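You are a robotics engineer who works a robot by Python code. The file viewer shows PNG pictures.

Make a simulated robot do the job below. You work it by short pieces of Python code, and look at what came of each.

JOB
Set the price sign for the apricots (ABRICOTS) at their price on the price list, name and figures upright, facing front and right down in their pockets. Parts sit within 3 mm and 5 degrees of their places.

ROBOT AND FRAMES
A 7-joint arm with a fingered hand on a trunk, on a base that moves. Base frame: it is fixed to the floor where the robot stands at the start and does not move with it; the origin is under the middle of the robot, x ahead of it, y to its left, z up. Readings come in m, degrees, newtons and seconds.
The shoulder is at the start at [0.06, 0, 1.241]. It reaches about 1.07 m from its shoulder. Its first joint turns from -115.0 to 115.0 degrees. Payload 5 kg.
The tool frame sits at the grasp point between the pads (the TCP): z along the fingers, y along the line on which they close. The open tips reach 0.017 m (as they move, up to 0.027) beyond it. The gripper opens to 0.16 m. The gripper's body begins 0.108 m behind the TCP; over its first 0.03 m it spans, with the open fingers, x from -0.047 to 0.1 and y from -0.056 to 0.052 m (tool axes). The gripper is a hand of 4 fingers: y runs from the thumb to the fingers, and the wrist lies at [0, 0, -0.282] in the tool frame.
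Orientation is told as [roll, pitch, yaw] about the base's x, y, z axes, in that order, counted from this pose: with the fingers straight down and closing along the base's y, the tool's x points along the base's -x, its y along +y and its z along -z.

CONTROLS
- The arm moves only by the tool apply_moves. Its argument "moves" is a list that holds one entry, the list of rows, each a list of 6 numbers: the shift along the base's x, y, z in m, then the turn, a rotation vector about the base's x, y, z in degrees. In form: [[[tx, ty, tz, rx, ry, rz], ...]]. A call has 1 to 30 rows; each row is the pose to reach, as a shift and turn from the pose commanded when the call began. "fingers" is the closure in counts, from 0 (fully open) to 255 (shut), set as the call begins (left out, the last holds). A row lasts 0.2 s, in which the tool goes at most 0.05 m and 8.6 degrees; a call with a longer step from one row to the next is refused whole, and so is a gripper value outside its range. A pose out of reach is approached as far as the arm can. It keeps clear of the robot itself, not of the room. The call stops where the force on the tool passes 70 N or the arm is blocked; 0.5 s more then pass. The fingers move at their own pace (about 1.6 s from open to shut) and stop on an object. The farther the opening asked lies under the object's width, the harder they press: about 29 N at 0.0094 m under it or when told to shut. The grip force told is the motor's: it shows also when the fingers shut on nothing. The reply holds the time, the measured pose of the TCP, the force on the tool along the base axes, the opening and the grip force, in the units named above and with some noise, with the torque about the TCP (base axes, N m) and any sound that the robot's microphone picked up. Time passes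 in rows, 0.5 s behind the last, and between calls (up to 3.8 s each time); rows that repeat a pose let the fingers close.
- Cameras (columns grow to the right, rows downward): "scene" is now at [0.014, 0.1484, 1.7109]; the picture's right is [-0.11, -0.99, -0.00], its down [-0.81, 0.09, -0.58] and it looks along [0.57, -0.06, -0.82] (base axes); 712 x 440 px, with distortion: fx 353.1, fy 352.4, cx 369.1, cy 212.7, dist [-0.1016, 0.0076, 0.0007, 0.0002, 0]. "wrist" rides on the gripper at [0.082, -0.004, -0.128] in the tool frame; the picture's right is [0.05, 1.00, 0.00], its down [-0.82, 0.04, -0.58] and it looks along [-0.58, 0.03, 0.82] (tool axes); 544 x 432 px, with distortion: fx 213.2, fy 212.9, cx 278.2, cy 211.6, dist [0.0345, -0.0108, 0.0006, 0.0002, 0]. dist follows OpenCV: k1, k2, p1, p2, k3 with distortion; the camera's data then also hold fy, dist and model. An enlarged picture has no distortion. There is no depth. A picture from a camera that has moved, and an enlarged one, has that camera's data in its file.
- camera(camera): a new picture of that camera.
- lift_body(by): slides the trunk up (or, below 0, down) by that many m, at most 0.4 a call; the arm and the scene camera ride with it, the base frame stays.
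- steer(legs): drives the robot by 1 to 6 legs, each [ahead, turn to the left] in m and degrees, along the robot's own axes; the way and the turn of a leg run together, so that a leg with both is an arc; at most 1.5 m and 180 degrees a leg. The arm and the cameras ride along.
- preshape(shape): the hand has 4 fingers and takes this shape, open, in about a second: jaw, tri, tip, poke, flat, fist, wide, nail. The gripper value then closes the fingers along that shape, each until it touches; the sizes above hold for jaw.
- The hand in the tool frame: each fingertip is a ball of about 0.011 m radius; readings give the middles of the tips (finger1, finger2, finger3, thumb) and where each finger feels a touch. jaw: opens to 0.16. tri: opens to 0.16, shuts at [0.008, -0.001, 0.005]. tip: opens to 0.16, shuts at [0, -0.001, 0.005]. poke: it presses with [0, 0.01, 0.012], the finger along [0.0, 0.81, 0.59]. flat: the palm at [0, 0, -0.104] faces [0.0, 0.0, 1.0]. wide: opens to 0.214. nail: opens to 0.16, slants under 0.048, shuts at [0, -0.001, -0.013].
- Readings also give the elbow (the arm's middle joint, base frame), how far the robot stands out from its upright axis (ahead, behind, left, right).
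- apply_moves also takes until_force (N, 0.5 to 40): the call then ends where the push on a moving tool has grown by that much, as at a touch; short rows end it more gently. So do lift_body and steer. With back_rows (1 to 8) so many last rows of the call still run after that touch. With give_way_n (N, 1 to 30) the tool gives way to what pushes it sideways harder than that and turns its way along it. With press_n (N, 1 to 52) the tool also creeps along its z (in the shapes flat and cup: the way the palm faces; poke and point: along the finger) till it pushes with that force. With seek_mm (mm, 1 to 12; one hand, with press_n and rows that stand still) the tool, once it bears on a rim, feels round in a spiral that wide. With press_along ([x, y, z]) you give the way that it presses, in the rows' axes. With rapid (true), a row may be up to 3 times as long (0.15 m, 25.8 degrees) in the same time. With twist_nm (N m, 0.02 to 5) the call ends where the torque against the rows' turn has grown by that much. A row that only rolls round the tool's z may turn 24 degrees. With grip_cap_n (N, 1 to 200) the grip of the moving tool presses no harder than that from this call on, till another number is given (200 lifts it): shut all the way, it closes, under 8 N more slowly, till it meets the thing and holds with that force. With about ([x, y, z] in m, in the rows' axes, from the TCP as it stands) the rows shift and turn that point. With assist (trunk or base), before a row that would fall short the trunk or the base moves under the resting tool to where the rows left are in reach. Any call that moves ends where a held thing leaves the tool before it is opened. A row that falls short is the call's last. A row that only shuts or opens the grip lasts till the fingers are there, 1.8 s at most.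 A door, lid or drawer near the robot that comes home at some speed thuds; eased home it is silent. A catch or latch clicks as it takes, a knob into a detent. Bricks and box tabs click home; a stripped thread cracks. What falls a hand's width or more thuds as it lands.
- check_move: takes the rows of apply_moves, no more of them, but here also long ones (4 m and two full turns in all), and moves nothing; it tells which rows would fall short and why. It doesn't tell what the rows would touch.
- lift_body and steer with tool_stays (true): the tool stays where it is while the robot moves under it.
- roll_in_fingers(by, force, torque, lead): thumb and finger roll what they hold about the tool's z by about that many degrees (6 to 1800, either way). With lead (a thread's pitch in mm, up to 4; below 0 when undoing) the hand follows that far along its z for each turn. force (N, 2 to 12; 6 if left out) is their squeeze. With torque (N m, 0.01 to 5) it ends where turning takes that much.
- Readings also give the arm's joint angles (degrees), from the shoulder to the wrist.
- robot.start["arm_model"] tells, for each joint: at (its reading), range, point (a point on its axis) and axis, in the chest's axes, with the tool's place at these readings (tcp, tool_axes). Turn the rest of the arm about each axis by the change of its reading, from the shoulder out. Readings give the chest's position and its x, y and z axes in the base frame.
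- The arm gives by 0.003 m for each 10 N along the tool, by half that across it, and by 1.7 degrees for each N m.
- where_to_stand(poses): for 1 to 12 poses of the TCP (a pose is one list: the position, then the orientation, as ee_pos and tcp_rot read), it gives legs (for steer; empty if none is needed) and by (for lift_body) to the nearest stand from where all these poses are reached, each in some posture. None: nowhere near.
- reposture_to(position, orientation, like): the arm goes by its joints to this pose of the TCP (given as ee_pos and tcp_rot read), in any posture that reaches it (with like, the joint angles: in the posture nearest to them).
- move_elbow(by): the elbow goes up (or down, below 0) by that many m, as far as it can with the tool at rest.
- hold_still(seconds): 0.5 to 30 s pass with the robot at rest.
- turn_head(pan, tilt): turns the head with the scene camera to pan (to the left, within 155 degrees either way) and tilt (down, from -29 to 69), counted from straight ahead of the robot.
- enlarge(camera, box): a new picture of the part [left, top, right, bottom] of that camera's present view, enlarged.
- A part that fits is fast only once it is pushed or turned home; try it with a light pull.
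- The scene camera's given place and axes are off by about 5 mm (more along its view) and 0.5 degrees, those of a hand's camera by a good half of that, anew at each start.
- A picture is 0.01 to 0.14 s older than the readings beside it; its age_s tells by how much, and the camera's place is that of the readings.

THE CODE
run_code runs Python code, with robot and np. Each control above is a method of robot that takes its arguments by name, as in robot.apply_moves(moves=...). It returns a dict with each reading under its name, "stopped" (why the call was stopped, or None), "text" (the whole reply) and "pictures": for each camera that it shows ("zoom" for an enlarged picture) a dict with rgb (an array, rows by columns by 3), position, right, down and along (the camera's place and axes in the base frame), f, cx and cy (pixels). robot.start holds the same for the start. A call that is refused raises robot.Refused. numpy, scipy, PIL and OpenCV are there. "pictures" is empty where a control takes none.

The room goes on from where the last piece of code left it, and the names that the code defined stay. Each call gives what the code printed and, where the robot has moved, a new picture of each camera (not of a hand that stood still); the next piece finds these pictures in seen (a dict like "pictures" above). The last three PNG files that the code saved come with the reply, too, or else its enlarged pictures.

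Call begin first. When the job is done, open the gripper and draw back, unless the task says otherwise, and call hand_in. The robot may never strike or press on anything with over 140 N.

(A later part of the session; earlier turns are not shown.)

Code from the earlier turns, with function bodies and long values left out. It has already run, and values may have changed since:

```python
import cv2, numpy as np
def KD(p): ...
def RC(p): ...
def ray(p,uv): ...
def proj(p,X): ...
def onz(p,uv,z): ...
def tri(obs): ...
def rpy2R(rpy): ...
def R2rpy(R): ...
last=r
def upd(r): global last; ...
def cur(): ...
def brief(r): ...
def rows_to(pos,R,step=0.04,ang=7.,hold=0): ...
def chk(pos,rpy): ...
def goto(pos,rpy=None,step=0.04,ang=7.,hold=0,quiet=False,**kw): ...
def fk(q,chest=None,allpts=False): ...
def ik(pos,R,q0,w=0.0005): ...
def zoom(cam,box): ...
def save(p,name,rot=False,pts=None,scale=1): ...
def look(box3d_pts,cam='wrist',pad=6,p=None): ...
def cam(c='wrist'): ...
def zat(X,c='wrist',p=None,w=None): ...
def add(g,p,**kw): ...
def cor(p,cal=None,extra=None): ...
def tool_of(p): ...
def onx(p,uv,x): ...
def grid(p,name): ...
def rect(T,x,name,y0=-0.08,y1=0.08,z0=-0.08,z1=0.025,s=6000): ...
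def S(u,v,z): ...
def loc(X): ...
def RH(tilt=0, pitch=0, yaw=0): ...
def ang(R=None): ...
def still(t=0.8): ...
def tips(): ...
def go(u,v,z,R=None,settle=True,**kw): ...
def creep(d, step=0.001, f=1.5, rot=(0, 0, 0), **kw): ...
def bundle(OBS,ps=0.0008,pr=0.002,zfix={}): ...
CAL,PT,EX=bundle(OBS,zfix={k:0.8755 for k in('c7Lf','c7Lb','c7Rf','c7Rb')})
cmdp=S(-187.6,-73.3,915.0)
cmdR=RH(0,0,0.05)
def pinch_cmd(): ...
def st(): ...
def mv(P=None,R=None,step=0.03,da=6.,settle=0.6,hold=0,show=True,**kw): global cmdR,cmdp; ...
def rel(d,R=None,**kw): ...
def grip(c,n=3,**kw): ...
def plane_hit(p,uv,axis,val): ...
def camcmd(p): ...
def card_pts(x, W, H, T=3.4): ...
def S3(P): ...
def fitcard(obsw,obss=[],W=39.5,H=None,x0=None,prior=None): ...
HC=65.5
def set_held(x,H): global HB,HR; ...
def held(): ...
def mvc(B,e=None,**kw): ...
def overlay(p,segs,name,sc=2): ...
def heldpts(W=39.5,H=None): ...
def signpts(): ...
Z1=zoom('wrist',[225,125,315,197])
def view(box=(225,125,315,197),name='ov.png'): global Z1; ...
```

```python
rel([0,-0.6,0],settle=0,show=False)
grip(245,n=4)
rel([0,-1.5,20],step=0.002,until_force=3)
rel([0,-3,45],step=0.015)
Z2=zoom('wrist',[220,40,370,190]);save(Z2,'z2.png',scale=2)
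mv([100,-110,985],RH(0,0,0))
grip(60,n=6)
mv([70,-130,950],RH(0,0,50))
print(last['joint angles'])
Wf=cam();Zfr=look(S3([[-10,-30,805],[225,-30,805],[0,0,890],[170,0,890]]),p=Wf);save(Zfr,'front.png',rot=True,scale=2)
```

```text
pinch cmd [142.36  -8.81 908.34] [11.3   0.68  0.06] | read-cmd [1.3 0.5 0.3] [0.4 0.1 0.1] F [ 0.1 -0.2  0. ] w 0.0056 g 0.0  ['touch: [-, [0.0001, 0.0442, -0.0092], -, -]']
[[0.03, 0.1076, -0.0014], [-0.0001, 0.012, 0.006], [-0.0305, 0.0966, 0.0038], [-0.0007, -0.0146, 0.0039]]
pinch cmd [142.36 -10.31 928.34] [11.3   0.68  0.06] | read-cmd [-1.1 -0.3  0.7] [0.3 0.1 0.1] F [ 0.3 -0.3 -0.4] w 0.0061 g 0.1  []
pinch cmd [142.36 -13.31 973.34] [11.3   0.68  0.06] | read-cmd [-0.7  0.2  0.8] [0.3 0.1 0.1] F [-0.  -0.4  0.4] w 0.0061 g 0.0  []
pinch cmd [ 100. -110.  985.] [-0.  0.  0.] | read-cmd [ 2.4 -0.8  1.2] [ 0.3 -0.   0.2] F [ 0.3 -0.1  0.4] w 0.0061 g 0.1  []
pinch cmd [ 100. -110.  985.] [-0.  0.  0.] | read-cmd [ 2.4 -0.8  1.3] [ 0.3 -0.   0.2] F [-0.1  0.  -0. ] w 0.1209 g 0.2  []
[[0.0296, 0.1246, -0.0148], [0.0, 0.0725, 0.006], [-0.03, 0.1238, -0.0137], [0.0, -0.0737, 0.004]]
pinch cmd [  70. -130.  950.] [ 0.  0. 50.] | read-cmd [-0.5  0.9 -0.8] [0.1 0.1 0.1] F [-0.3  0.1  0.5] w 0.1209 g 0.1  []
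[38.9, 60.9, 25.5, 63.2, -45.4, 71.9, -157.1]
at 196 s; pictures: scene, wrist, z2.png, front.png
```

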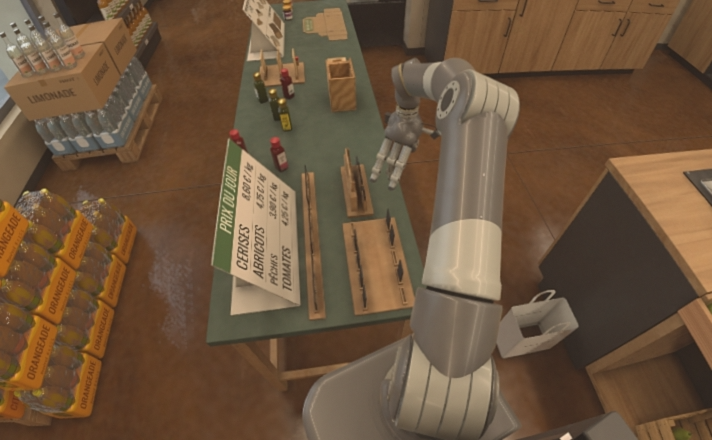

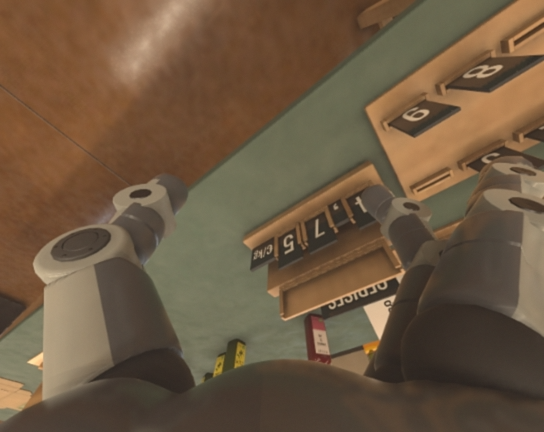

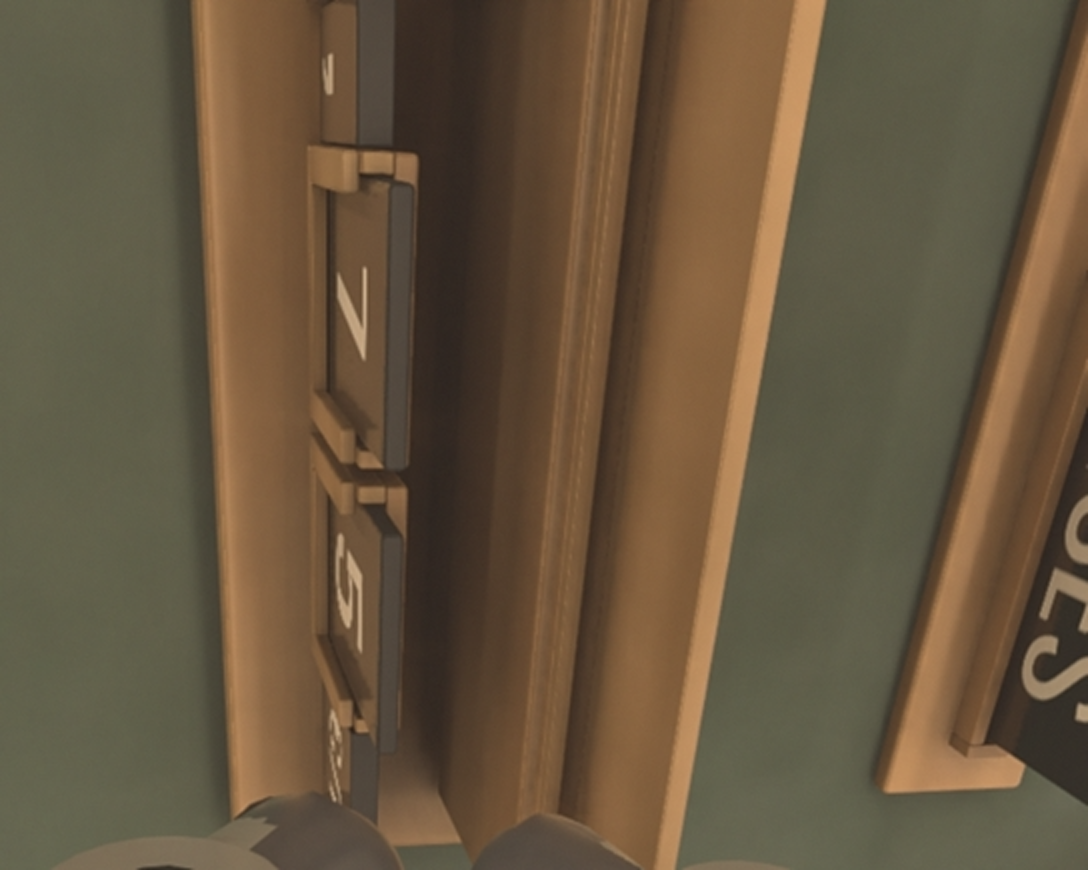

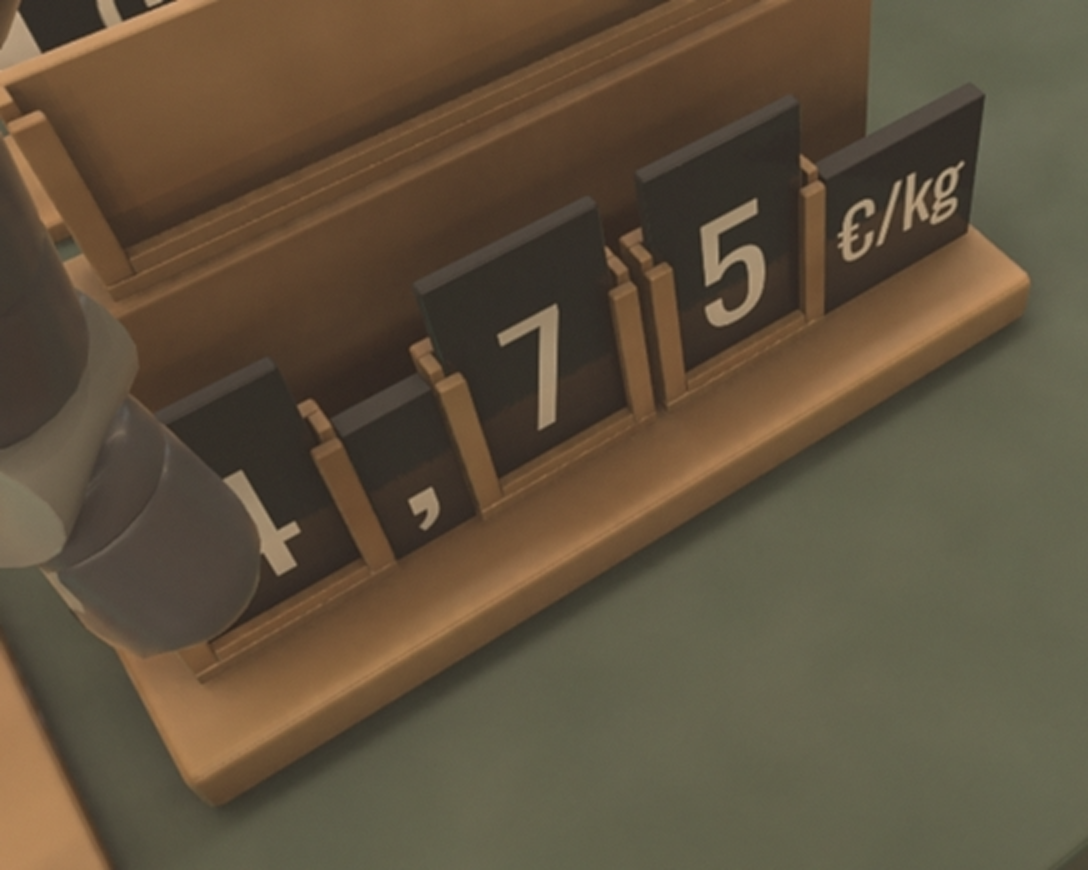

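```python
mv([40,-100,1010],RH(0,0,0))
upd(robot.preshape(shape='jaw'))
grip(215,n=8)
Sx=cam('scene');ZL=zoom('scene',[195,125,345,325]);
mv([-62.7,100,1000],RH(6,0,0))
Wl=cam();print(last['joint angles'])
save(ZL,'zl.png')
```

```text
pinch cmd [  40. -100. 1010.] [ 0.  0. -0.] | read-cmd [ 1.1 -0.3  0.9] [0.2 0.3 0.1] F [-0.4 -0.1 -0.2] w 0.1209 g 0.0  []
pinch cmd [  40. -100. 1010.] [ 0.  0. -0.] | read-cmd [ 1.1 -0.3  0.9] [0.2 0.3 0.1] F [-0.   0.1  0.1] w 0.0258 g 0.0  []
[[0.0294, 0.0229, 0.0068], [0.0, 0.023, 0.0061], [-0.0295, 0.0228, 0.0058], [0.0009, -0.0256, 0.0046]]
pinch cmd [ -62.7  100.  1000. ] [6. 0. 0.] | read-cmd [ 0.3 -0.8  1.1] [0.2 0.2 0.2] F [-0.  -0.1  0.2] w 0.0258 g 0.0  []
[27.6, 38.4, 25.8, 98.4, -27.5, 53.7, -86.3]
at 207 s; pictures: scene, wrist, zl.png
```

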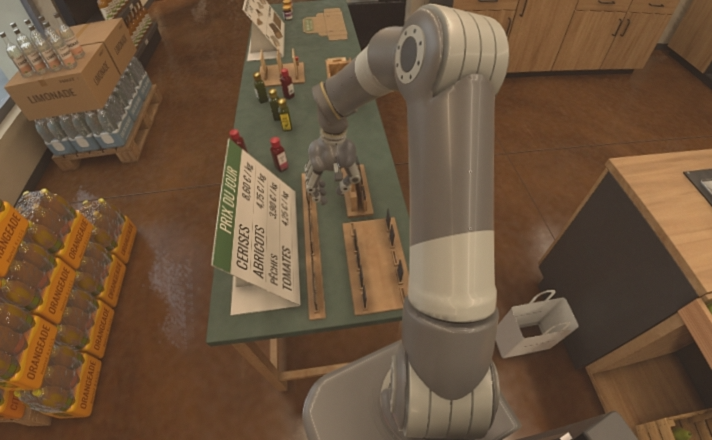

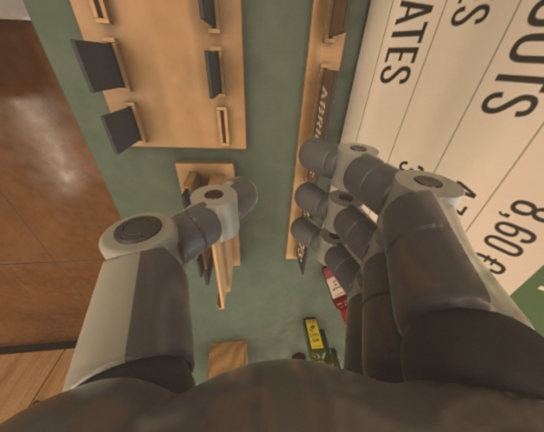

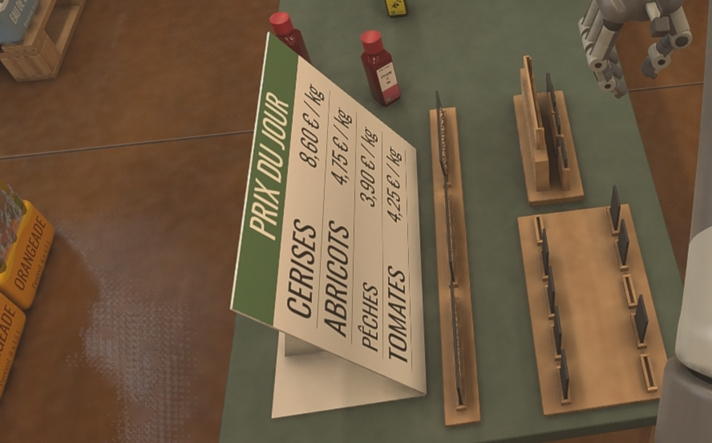

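```python
f0=plane_hit(ZL,(425,394),2,800);t0=plane_hit(ZL,(231,308),0,f0[0]);f1=plane_hit(ZL,(416,150),2,800);t1=plane_hit(ZL,(268,33),0,f1[0])
print(f0,t0,f1,t1)
print('name rack check',plane_hit(ZL,(436,91),2,871.5))
vlist=lambda z:f0[1]+(z-f0[2])*(t0[1]-f0[1])/(t0[2]-f0[2])
print([(z,round(vlist(z))) for z in(865,885,920,970,1020)])
if vlist(920)>252:
    grip(222)
    mv([-62.7,173.5,950],RH(6,0,0.3),step=0.015)
    mv([-62.7,173.5,895],step=0.008,until_force=3)
    Zq=zoom('wrist',[200,60,360,300]);print(proj(camcmd(Zq),[PT[k] for k in('cALf','cALb','cARf','cARb')]))
```

```text
[-292.61  224.5   800.  ] [-292.61  372.07 1064.14] [125.38 221.82 800.  ] [ 125.38  372.42 1061.33]
name rack check [180.48 176.7  871.5 ]
[(865, 261), (885, 272), (920, 292), (970, 319), (1020, 347)]
pinch cmd [ -62.7  100.  1000. ] [6. 0. 0.] | read-cmd [ 0.3 -0.9  1.1] [0.2 0.2 0.2] F [0.2 0.  0. ] w 0.0192 g 0.1  []
[[0.0297, 0.0212, 0.006], [-0.0014, 0.0212, 0.0053], [-0.0297, 0.0205, 0.0073], [-0.0007, -0.0236, 0.0042]]
pinch cmd [-62.7 173.5 950. ] [6.  0.  0.3] | read-cmd [-0.1  0.1  0.7] [ 0.1  0.1 -0.1] F [-0.1  0.2 -0. ] w 0.02 g 0.0  []
pinch cmd [-62.7 173.5 895. ] [6.  0.  0.3] | read-cmd [ 0.8  0.1 -0.6] [0.1 0.1 0. ] F [0.2 0.2 0.3] w 0.02 g 0.1  []
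[[260.5268  12.8661]
 [269.8573  13.8586]
 [250.1515 336.7778]
 [255.9798 337.5095]]
at 214 s; pictures: scene, wrist, 346_zoom.png
```

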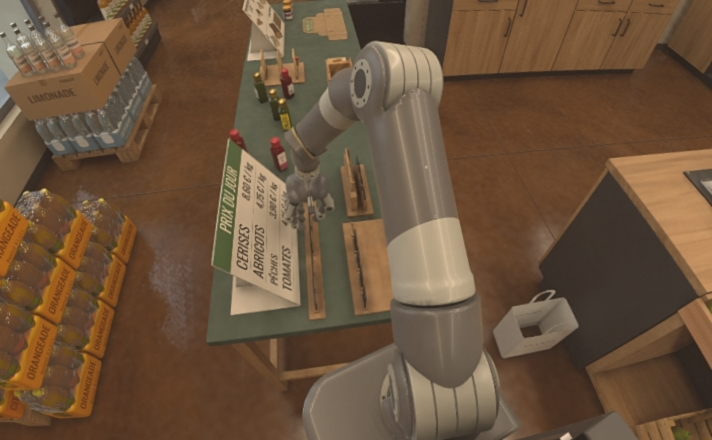

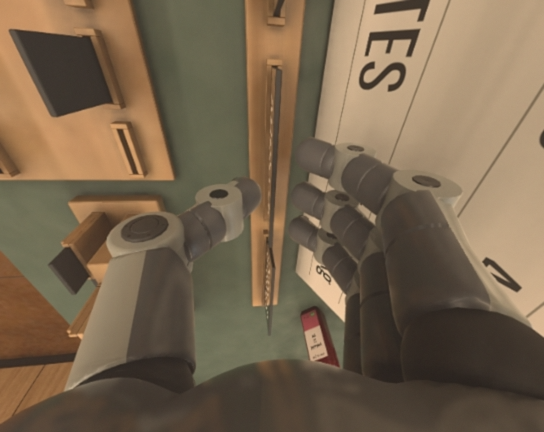

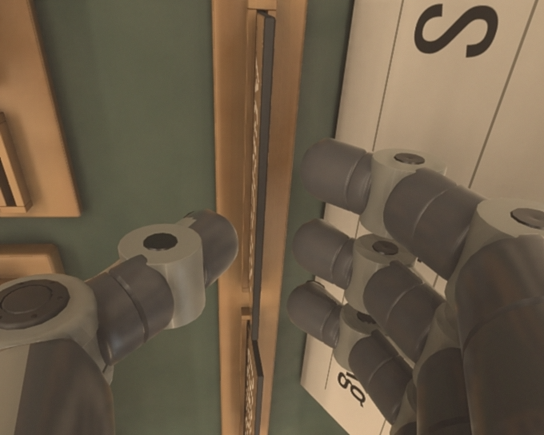

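```python
mv([-62.7,174.8,863.5],step=0.003,until_force=3)
Zq=zoom('wrist',[220,130,340,250]);Zq2=zoom('wrist',[235,40,325,112])
print(proj(camcmd(Zq2),[PT[k] for k in('cALf','cALb')]));print(tips())
```

```text
pinch cmd [-62.7 174.8 863.5] [6.  0.  0.3] | read-cmd [0.9 0.8 0.1] [ 0.1  0.1 -0.1] F [-0.  -0.2 -0.1] w 0.02 g 0.1  []
[[253.1091 179.8453]
 [291.8724 183.9818]]
[[-91.63 197.92 865.24]
 [-60.53 197.95 865.88]
 [-31.53 198.14 865.03]
 [-61.08 153.28 862.21]]
at 217 s; pictures: scene, wrist, 350_zoom.png, 351_zoom.png
```

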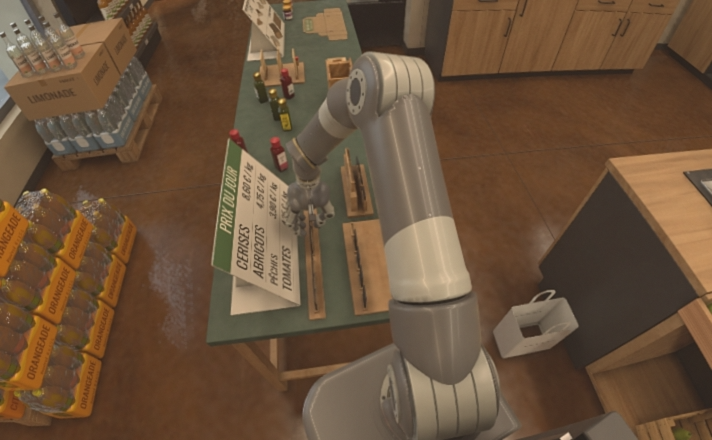

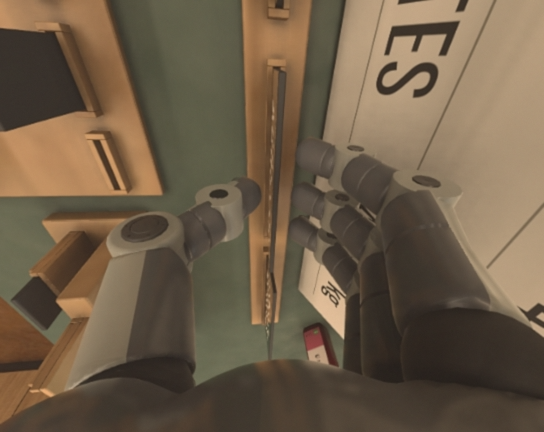

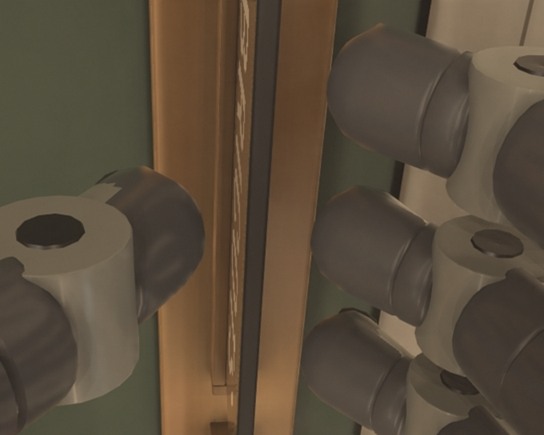

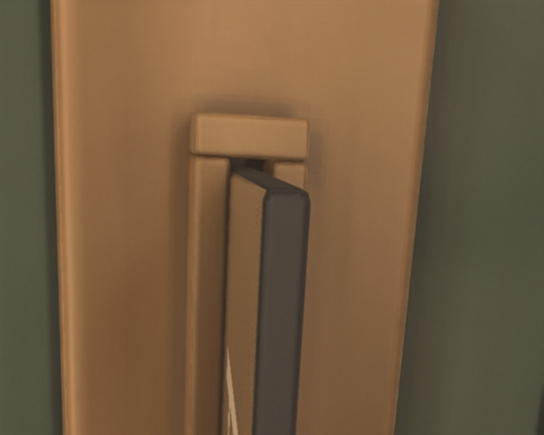

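```python
grip(243,n=3,grip_cap_n=10)
grip(255,n=6,grip_cap_n=10)
rel([0,0,5],step=0.002,until_force=4)
rel([0,0,17],step=0.004)
rel([0,0,60],step=0.012)
Zq=zoom('wrist',[235,40,325,112]);Zq2=zoom('wrist',[230,230,320,302])
Sx=cam('scene');Zs=zat(S(-62,175,920),'scene',Sx,w=150)
```

```text
pinch cmd [-62.7 174.8 863.5] [6.  0.  0.3] | read-cmd [0.9 0.8 0.1] [ 0.1  0.1 -0.1] F [ 0.1 -0.   0.1] w 0.0076 g 0.0  []
[[0.0301, 0.014, 0.0071], [0.0001, 0.0149, 0.0056], [-0.0304, 0.0142, 0.0059], [-0.0004, -0.0143, 0.0026]]
pinch cmd [-62.7 174.8 863.5] [6.  0.  0.3] | read-cmd [ 0.8  0.8 -0. ] [0.1 0.1 0. ] F [-0.   0.   0.3] w 0.0013 g 9.7  ['touch: [[0.0296, 0.0016, 0.0046], [0.0004, 0.0019, 0.0061], [-0.0302, 0.0021, 0.0047], [-0.0009, -0.0019, 0.0047]]']
[[0.0304, 0.0109, 0.0053], [0.0005, 0.0112, 0.0056], [-0.0299, 0.009, 0.0056], [0.0001, -0.0108, 0.0043]]
pinch cmd [-62.7 174.8 868.5] [6.  0.  0.3] | read-cmd [0.5 1.4 1.5] [0.1 0.1 0. ] F [-0.1  0.2 -0.5] w 0.0012 g 9.8  ['touch: [[0.0289, 0.0023, 0.005], [0.0001, 0.0016, 0.0063], [-0.0291, 0.0015, 0.0052], [0.0, -0.0022, 0.0053]]']
pinch cmd [-62.7 174.8 885.5] [6.  0.  0.3] | read-cmd [ 1.2  0.7 -0.6] [ 0.1  0.1 -0.1] F [ 0.   0.1 -0. ] w 0.0011 g 9.6  ['touch: [[0.0297, 0.0025, 0.005], [0.0006, 0.0021, 0.005], [-0.0299, 0.0012, 0.005], [-0.0003, -0.0019, 0.0046]]']
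pinch cmd [-62.7 174.8 945.5] [6.  0.  0.3] | read-cmd [1.5 0.9 0.9] [0.1 0.1 0. ] F [-0.3 -0.2 -0.2] w 0.0011 g 9.9  ['touch: [[0.0313, 0.0034, 0.0046], [-0.0005, 0.0022, 0.0051], [-0.0301, 0.0007, 0.0057], [-0.0005, -0.0023, 0.0043]]']
at 226 s; pictures: scene, wrist, 361_zoom.png, 362_zoom.png, 364_zoom.png
```

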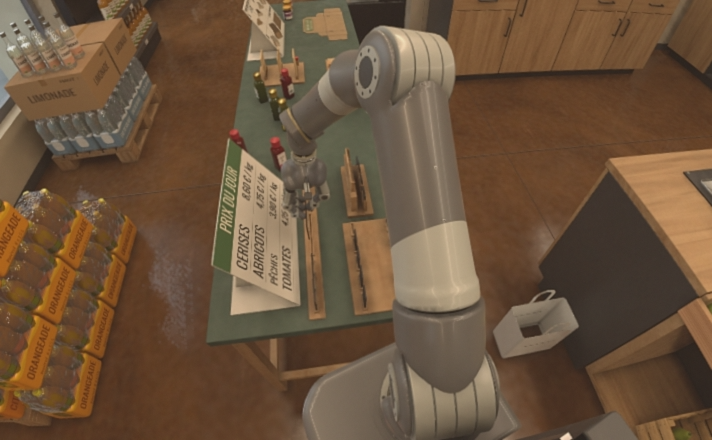

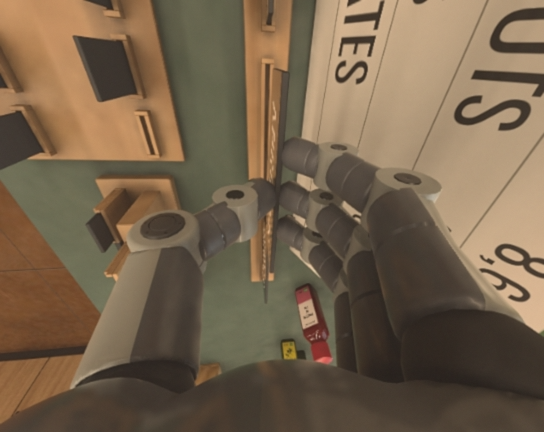

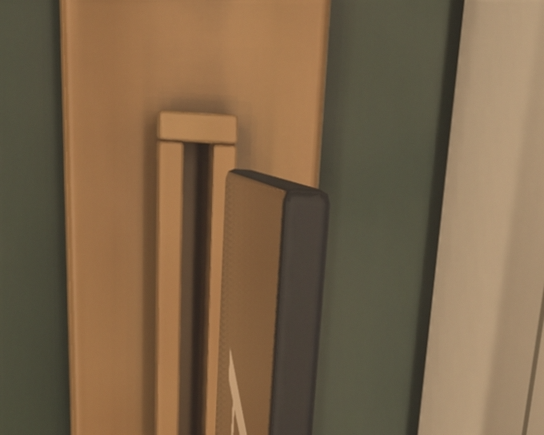

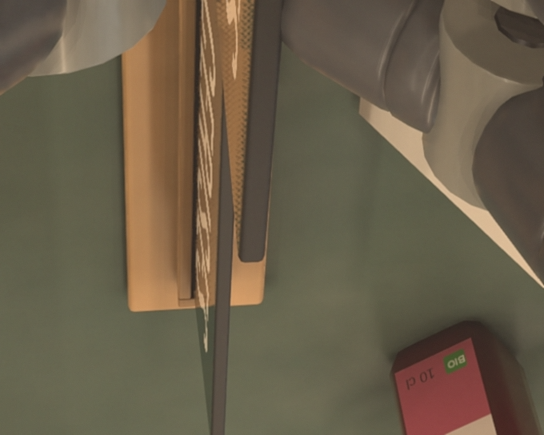

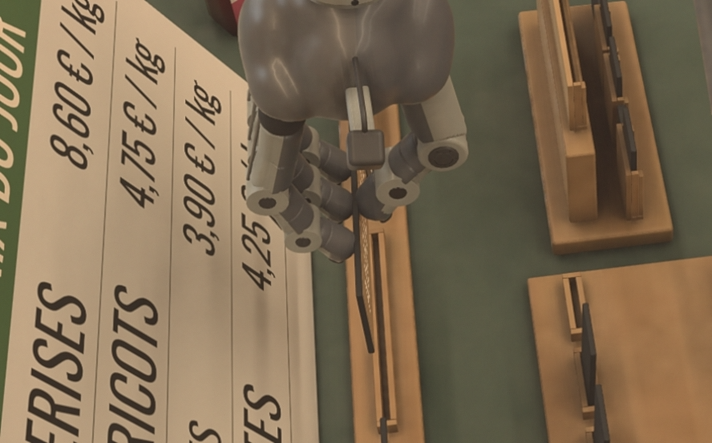

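```python
a,b=camcmd(Zq),camcmd(Zq2)
ow=[(a,'Lt',(307,193)),(a,'Lb',(241,170)),(b,'Rt',(251,262))]
os_=[(Zs,'Lt',(361,296)),(Zs,'Lb',(371,352))]
for W_ in (148.5,150.5):
    x=fitcard(ow,os_,W=W_,x0=[-62,176,953,0,0,0],prior=lambda x:[(x[2]-953.5)/1.0,x[4]/0.3])
HN=HC-4.2;WN=150.
x=fitcard(ow,[],W=WN,H=HN,x0=[-62,176,953,0,0,0],prior=lambda x:[(x[2]-953.5)/1.0,x[4]/0.3])
set_held(x,HN);print(held())
def heldpts(W=WN,H=HN):
    B=cmdp+cmdR@HB;R=cmdR@HR
    return np.array([loc(B+R@np.array([su*W/2,sv*1.7,z])/1000) for su in(-1,1) for sv in(-1,1) for z in(0,H)])
for k in 'rNLib rNLif rNRib rNRif lNLif lNRif NLf NRf'.split(): print(k,loc(PT[k]))
B=held()[0]
mvc([B[0],B[1]-5,965],step=0.015)
mvc([103.9,31.8,965],[0.5,0,0],step=0.02)
mvc([103.9,31.8,941],step=0.004,until_force=2.5)
view(box=(228,35,318,107))
view(box=(228,205,318,277),name='ov2.png')
```

```text
card [-62.06 176.11 954.22   0.24  -0.47  -0.52  57.31   3.54  11.01] 
 sd [0.06 0.09 0.22 0.18 0.11 0.07 1.23 0.58 0.91] 
 res [-0.4  0.3  0.5 -0.4 -0.  -0.1 -2.   0.2  2.  -0.2  0.1  0.4 -0.6  0.7 -1.6]
card [-61.   176.32 952.68   0.18  -0.44  -0.51  57.35   3.5    9.53] 
 sd [0.06 0.09 0.22 0.18 0.11 0.07 1.23 0.58 0.91] 
 res [-0.4  0.4  0.6 -0.6  0.   0.2 -2.   0.2  2.  -0.2  0.1  0.3 -0.6 -0.8 -1.5]
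card [-61.26 176.3  952.95   0.45  -0.53  -0.54  63.     0.     0.  ] 
 sd [ 0.06  0.09  0.22  0.14  0.1   0.07 10.   30.   30.  ] 
 res [-0.   0.4  0.  -0.6  0.   0.1  0.   0.   0.  -0.5 -1.8]
(array([-60.69, 176.77, 891.66]), array([ 0.45, -0.53, -0.54]))
rNLib [ 27.57  33.94 933.23]
rNLif [ 27.58  29.23 933.57]
rNRib [180.05  33.91 933.32]
rNRif [180.62  29.09 932.98]
lNLif [ 30.59  26.39 929.99]
lNRif [177.25  25.99 930.19]
NLf [ 24.88  34.1  933.  ]
NRf [182.92  34.48 933.3 ]
pinch cmd [ -62.7   169.8  1018.84] [6.  0.  0.3] | read-cmd [-0.7 -0.4  0.6] [ 0.1  0.1 -0.1] F [ 0.1 -0.1 -0.5] w 0.0007 g 10.3  ['touch: [[0.0309, 0.0036, 0.0055], [-0.0002, 0.0016, 0.0055], [-0.0299, 0.001, 0.0047], [0.0002, -0.002, 0.0055]]']
   card bottom [-60.69 171.77 965.  ] [ 0.45 -0.53 -0.54]
pinch cmd [ 102.4    29.76 1018.85] [6.06 0.53 0.84] | read-cmd [ 1.8 -1.2  0. ] [ 0.  -0.1 -0. ] F [-0.1  0.1 -0.3] w 0.0007 g 9.8  ['touch: [[0.0309, 0.0039, 0.0055], [0.0008, 0.0026, 0.005], [-0.03, 0.001, 0.0042], [0.0007, -0.0015, 0.0055]]']
   card bottom [103.9  31.8 965. ] [0.5 0.  0. ]
pinch cmd [102.4   29.76 994.85] [6.06 0.53 0.84] | read-cmd [1.5 0.4 0.8] [ 0.  -0.1 -0. ] F [-0.   0.1 -0.3] w 0.0007 g 10.1  ['touch: [[0.0313, 0.0032, 0.0054], [-0.0004, 0.0017, 0.0052], [-0.0307, 0.0003, 0.0045], [0.0004, -0.0018, 0.0047]]']
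   card bottom [103.9  31.8 941. ] [0.5 0.  0. ]
at 233 s; pictures: scene, wrist, ov.png, ov2.png
```

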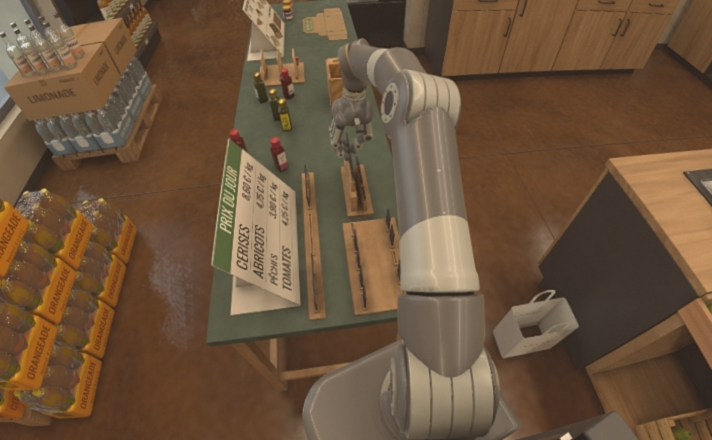

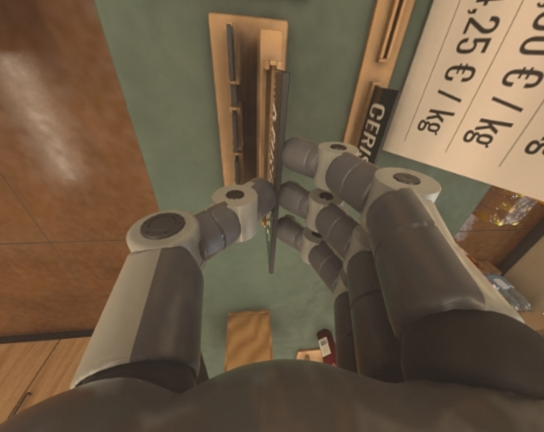

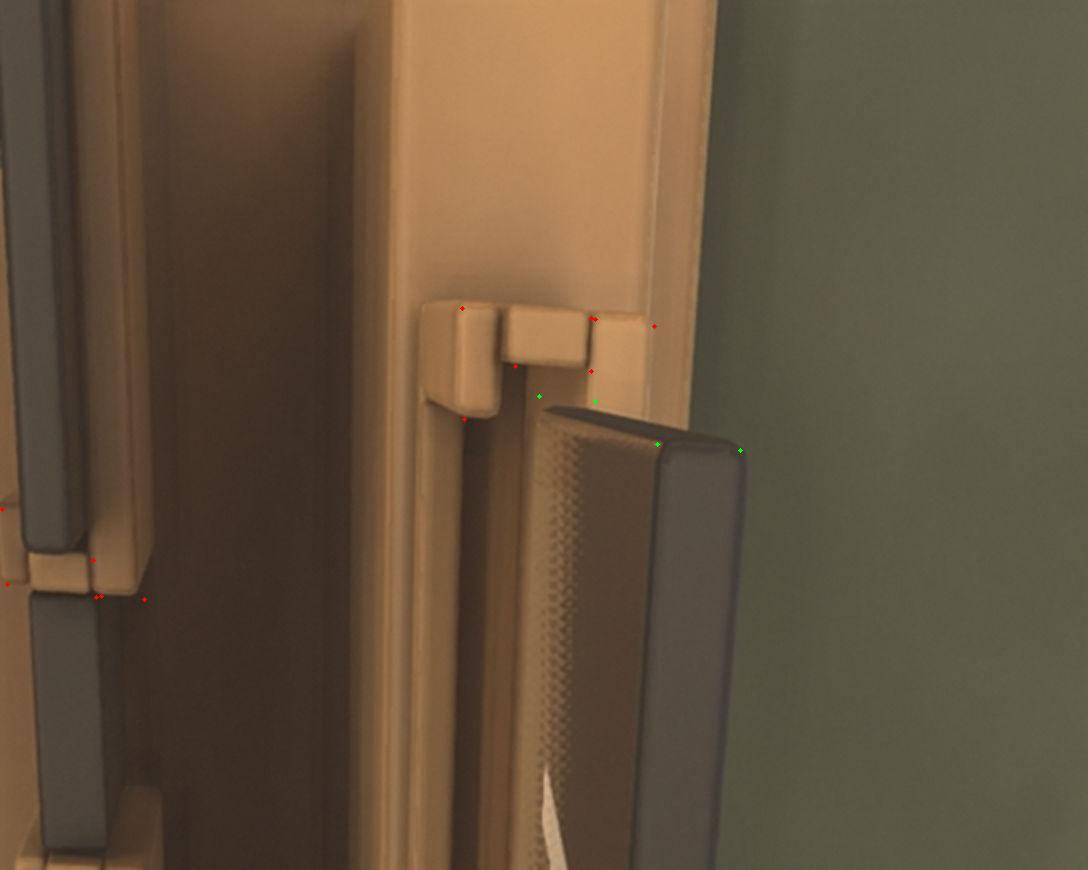

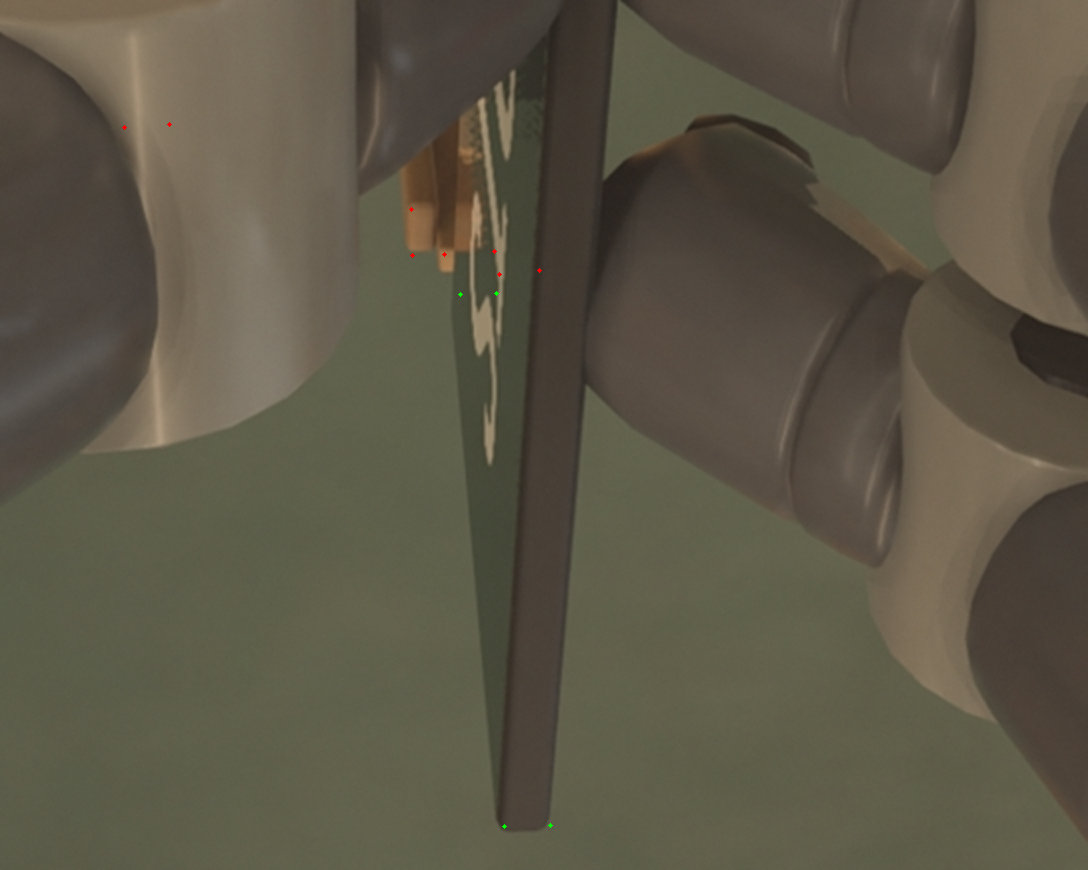

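```python
Zn2=Z1;Zn1=zoom('wrist',(228,35,318,107))
a,b=camcmd(Zn1),camcmd(Zn2)
ow=[(a,'Lt',(351.5,223)),(a,'Lb',(284.5,204.5)),(b,'Rt',(262,415.5)),(b,'Rbf',(226,157.5))]
for W_ in (149,150,151):
    x=fitcard(ow,[],W=W_,x0=[104,31,1002,0,0,0])
x=fitcard(ow,[],W=150,x0=[104,31,1002,0,0,0]);HN=x[6];set_held(x,HN);print(held())
def heldpts(W=WN,H=HN):
    B=cmdp+cmdR@HB;R=cmdR@HR
    return np.array([loc(B+R@np.array([su*W/2,sv*1.7,z])/1000) for su in(-1,1) for sv in(-1,1) for z in(0,H)])
overlay(a,[(signpts(),(255,0,0)),(heldpts(),(0,255,0))],'ov.png')
```

```text
card [ 103.38   31.14 1003.      0.2    -0.49   -0.25   58.89    0.      0.  ] 
 sd [ 0.07  0.08  0.22  0.12  0.12  0.05  0.37 30.   30.  ] 
 res [ 0.4 -0.  -0.5  0.  -0.7 -0.   0.8  0.   0.   0.  -0.4]
card [ 103.9    31.26 1002.18    0.2    -0.49   -0.25   59.29    0.      0.  ] 
 sd [ 0.07  0.08  0.22  0.12  0.12  0.05  0.37 30.   30.  ] 
 res [ 0.4 -0.  -0.6  0.  -0.7 -0.   0.9  0.   0.   0.  -0.4]
card [ 104.43   31.37 1001.35    0.2    -0.49   -0.25   59.68    0.      0.  ] 
 sd [ 0.07  0.09  0.23  0.12  0.12  0.05  0.37 30.   30.  ] 
 res [ 0.4 -0.  -0.6  0.  -0.7 -0.   0.9  0.   0.   0.  -0.3]
card [ 103.9    31.26 1002.18    0.2    -0.49   -0.25   59.29    0.      0.  ] 
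 sd [ 0.07  0.08  0.22  0.12  0.12  0.05  0.37 30.   30.  ] 
 res [ 0.4 -0.  -0.6  0.  -0.7 -0.   0.9  0.   0.   0.  -0.4]
(array([104.41,  31.46, 942.89]), array([ 0.2 , -0.49, -0.25]))
at 233 s; pictures: ov.png
```

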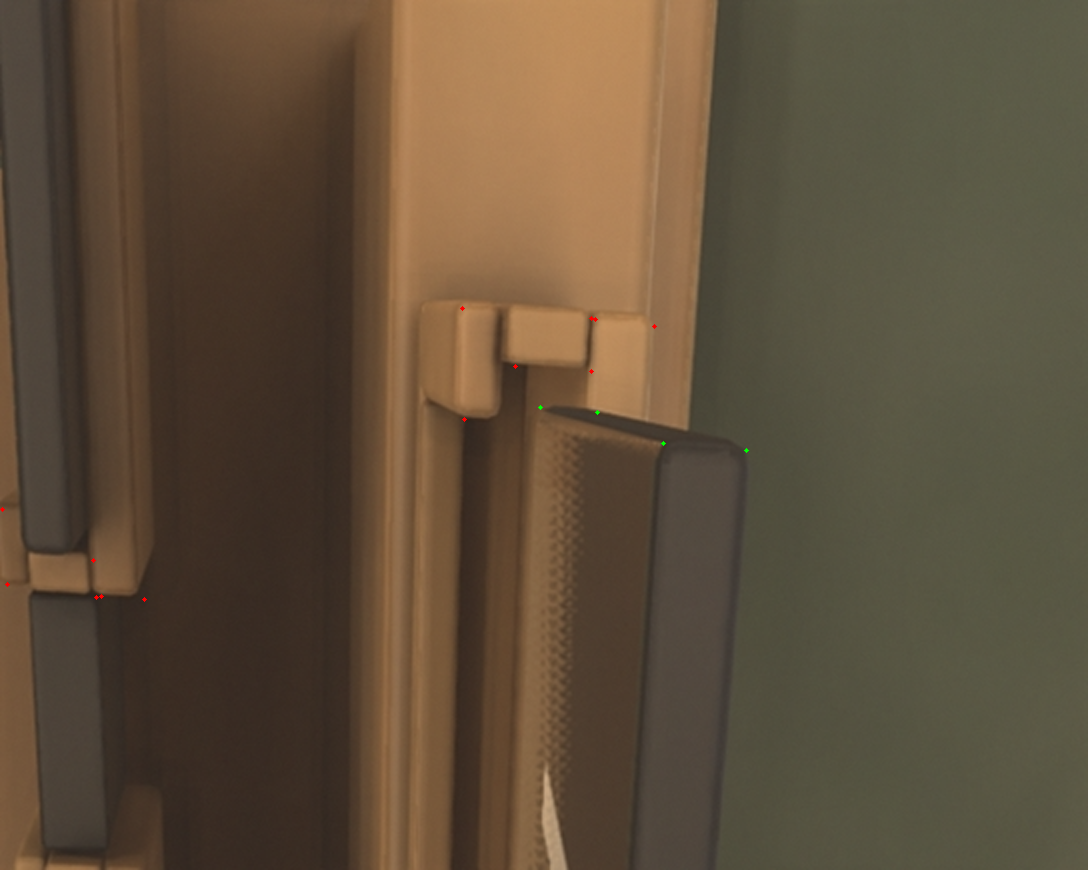

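```python
mvc([103.2,31.1,935],[0.5,0,0],step=0.002,until_force=2)
view(box=(228,35,318,107))
view(box=(228,205,318,277),name='ov2.png')
```

```text
pinch cmd [101.64  29.12 986.97] [6.37 1.01 1.09] | read-cmd [-0.6 -0.4 -0.1] [-0.1 -0.2  0.2] F [ 0.  -0.1 -0.3] w 0.0007 g 10.1  ['touch: [[0.0311, 0.0022, 0.0048], [0.0, 0.0025, 0.0053], [-0.03, 0.0007, 0.006], [-0.0003, -0.002, 0.0049]]']
   card bottom [103.2  31.1 935. ] [0.5 0.  0. ]
at 235 s; pictures: scene, wrist, ov.png, ov2.png
```

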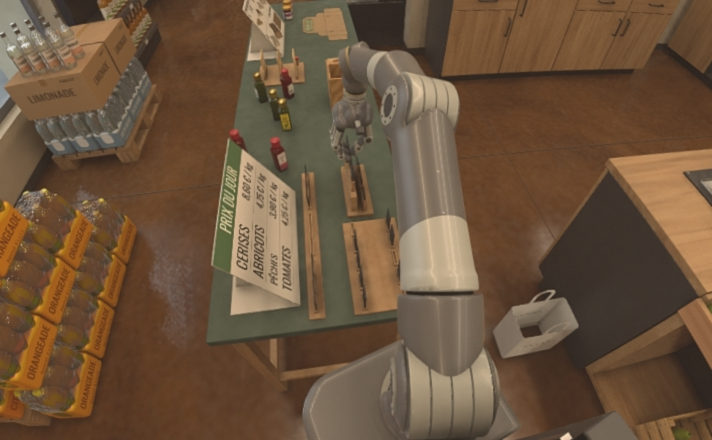

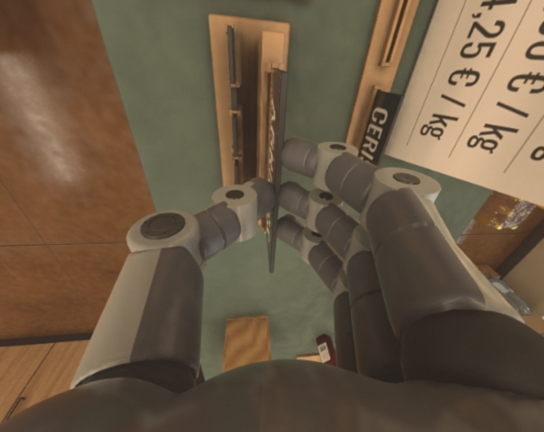

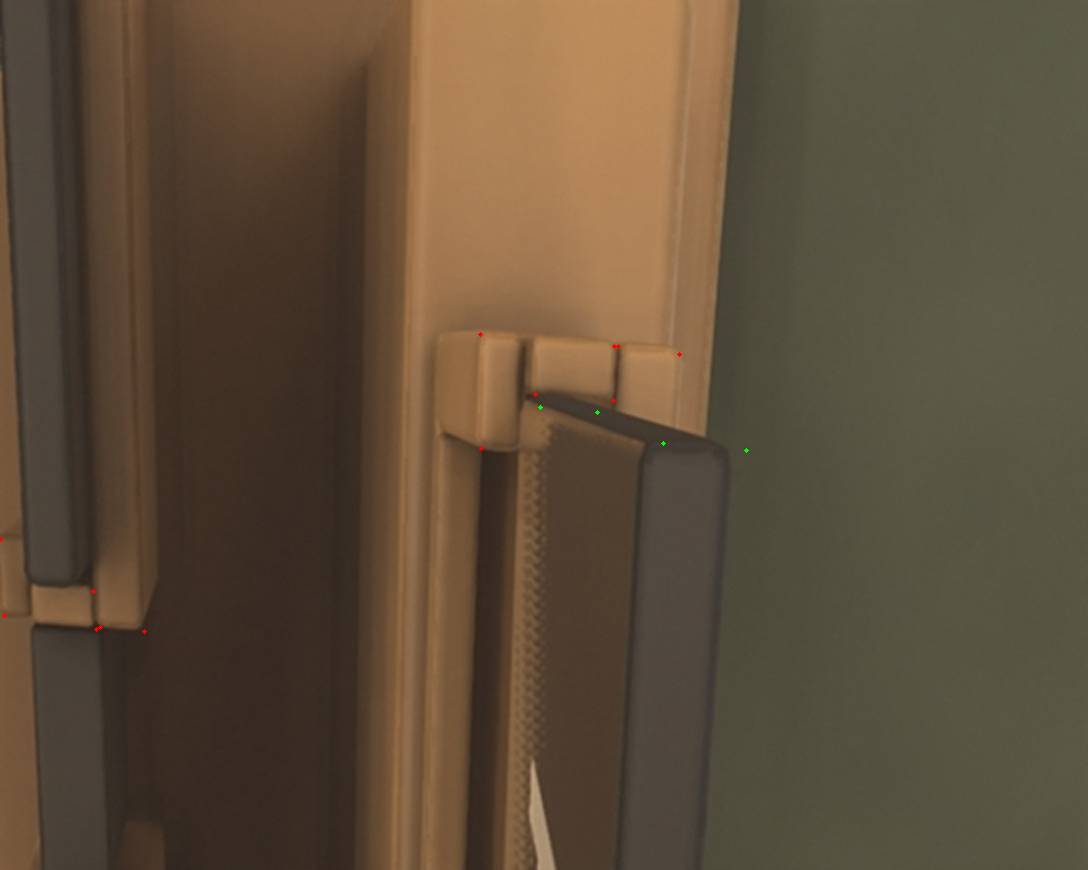

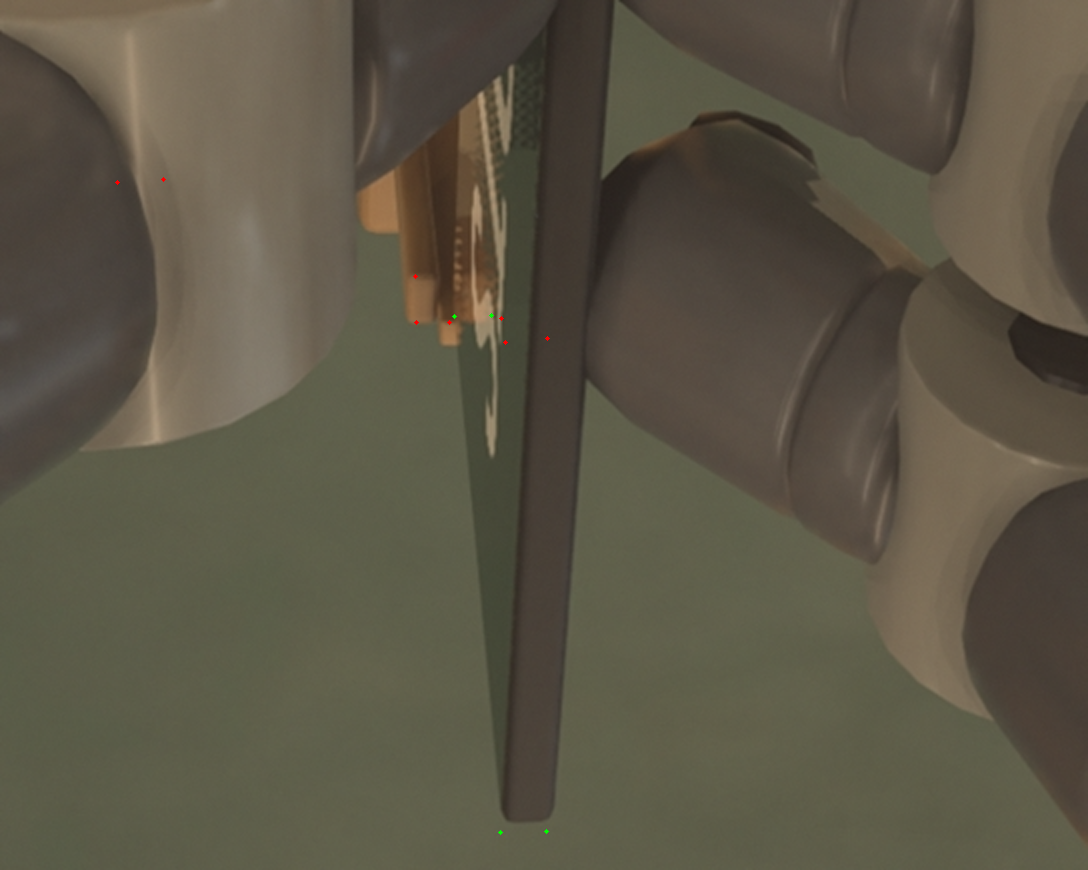

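```python
Zn2=Z1;Zn1=zoom('wrist',(228,35,318,107))
a,b=camcmd(Zn1),camcmd(Zn2)
ow=[(a,'Lt',(342,222.5)),(a,'Lb',(278,198)),(b,'Rt',(264,411))]
x=fitcard(ow,[],W=150,H=HN,x0=[104,31,995,0,0,0]);set_held(x,HN);print(held())
mvc([103.5,31.3,935],[0.5,0,0],step=0.001,da=0.3)
view(box=(228,35,318,107))
view(box=(228,205,318,277),name='ov2.png')
```

```text
card [103.2   30.36 994.27   0.6    0.58   0.53  63.     0.     0.  ] 
 sd [ 0.06  0.09  0.23  0.14  0.11  0.07 10.   30.   30.  ] 
 res [ 0. -0. -0. -0.  0.  0.  0.  0.  0.]
(array([102.59,  30.98, 934.99]), array([0.6 , 0.58, 0.53]))
pinch cmd [102.01  29.54 986.97] [6.27 0.43 0.57] | read-cmd [-0.6 -0.2  1. ] [ 0.  -0.   0.1] F [ 0.   0.1 -0.4] w 0.0007 g 10.5  ['touch: [[0.0293, 0.0023, 0.0051], [-0.0004, 0.0026, 0.005], [-0.0301, 0.0001, 0.0064], [0.0006, -0.0023, 0.0053]]']
   card bottom [103.5  31.3 935. ] [0.5 0.  0. ]
at 237 s; pictures: scene, wrist, ov.png, ov2.png
```

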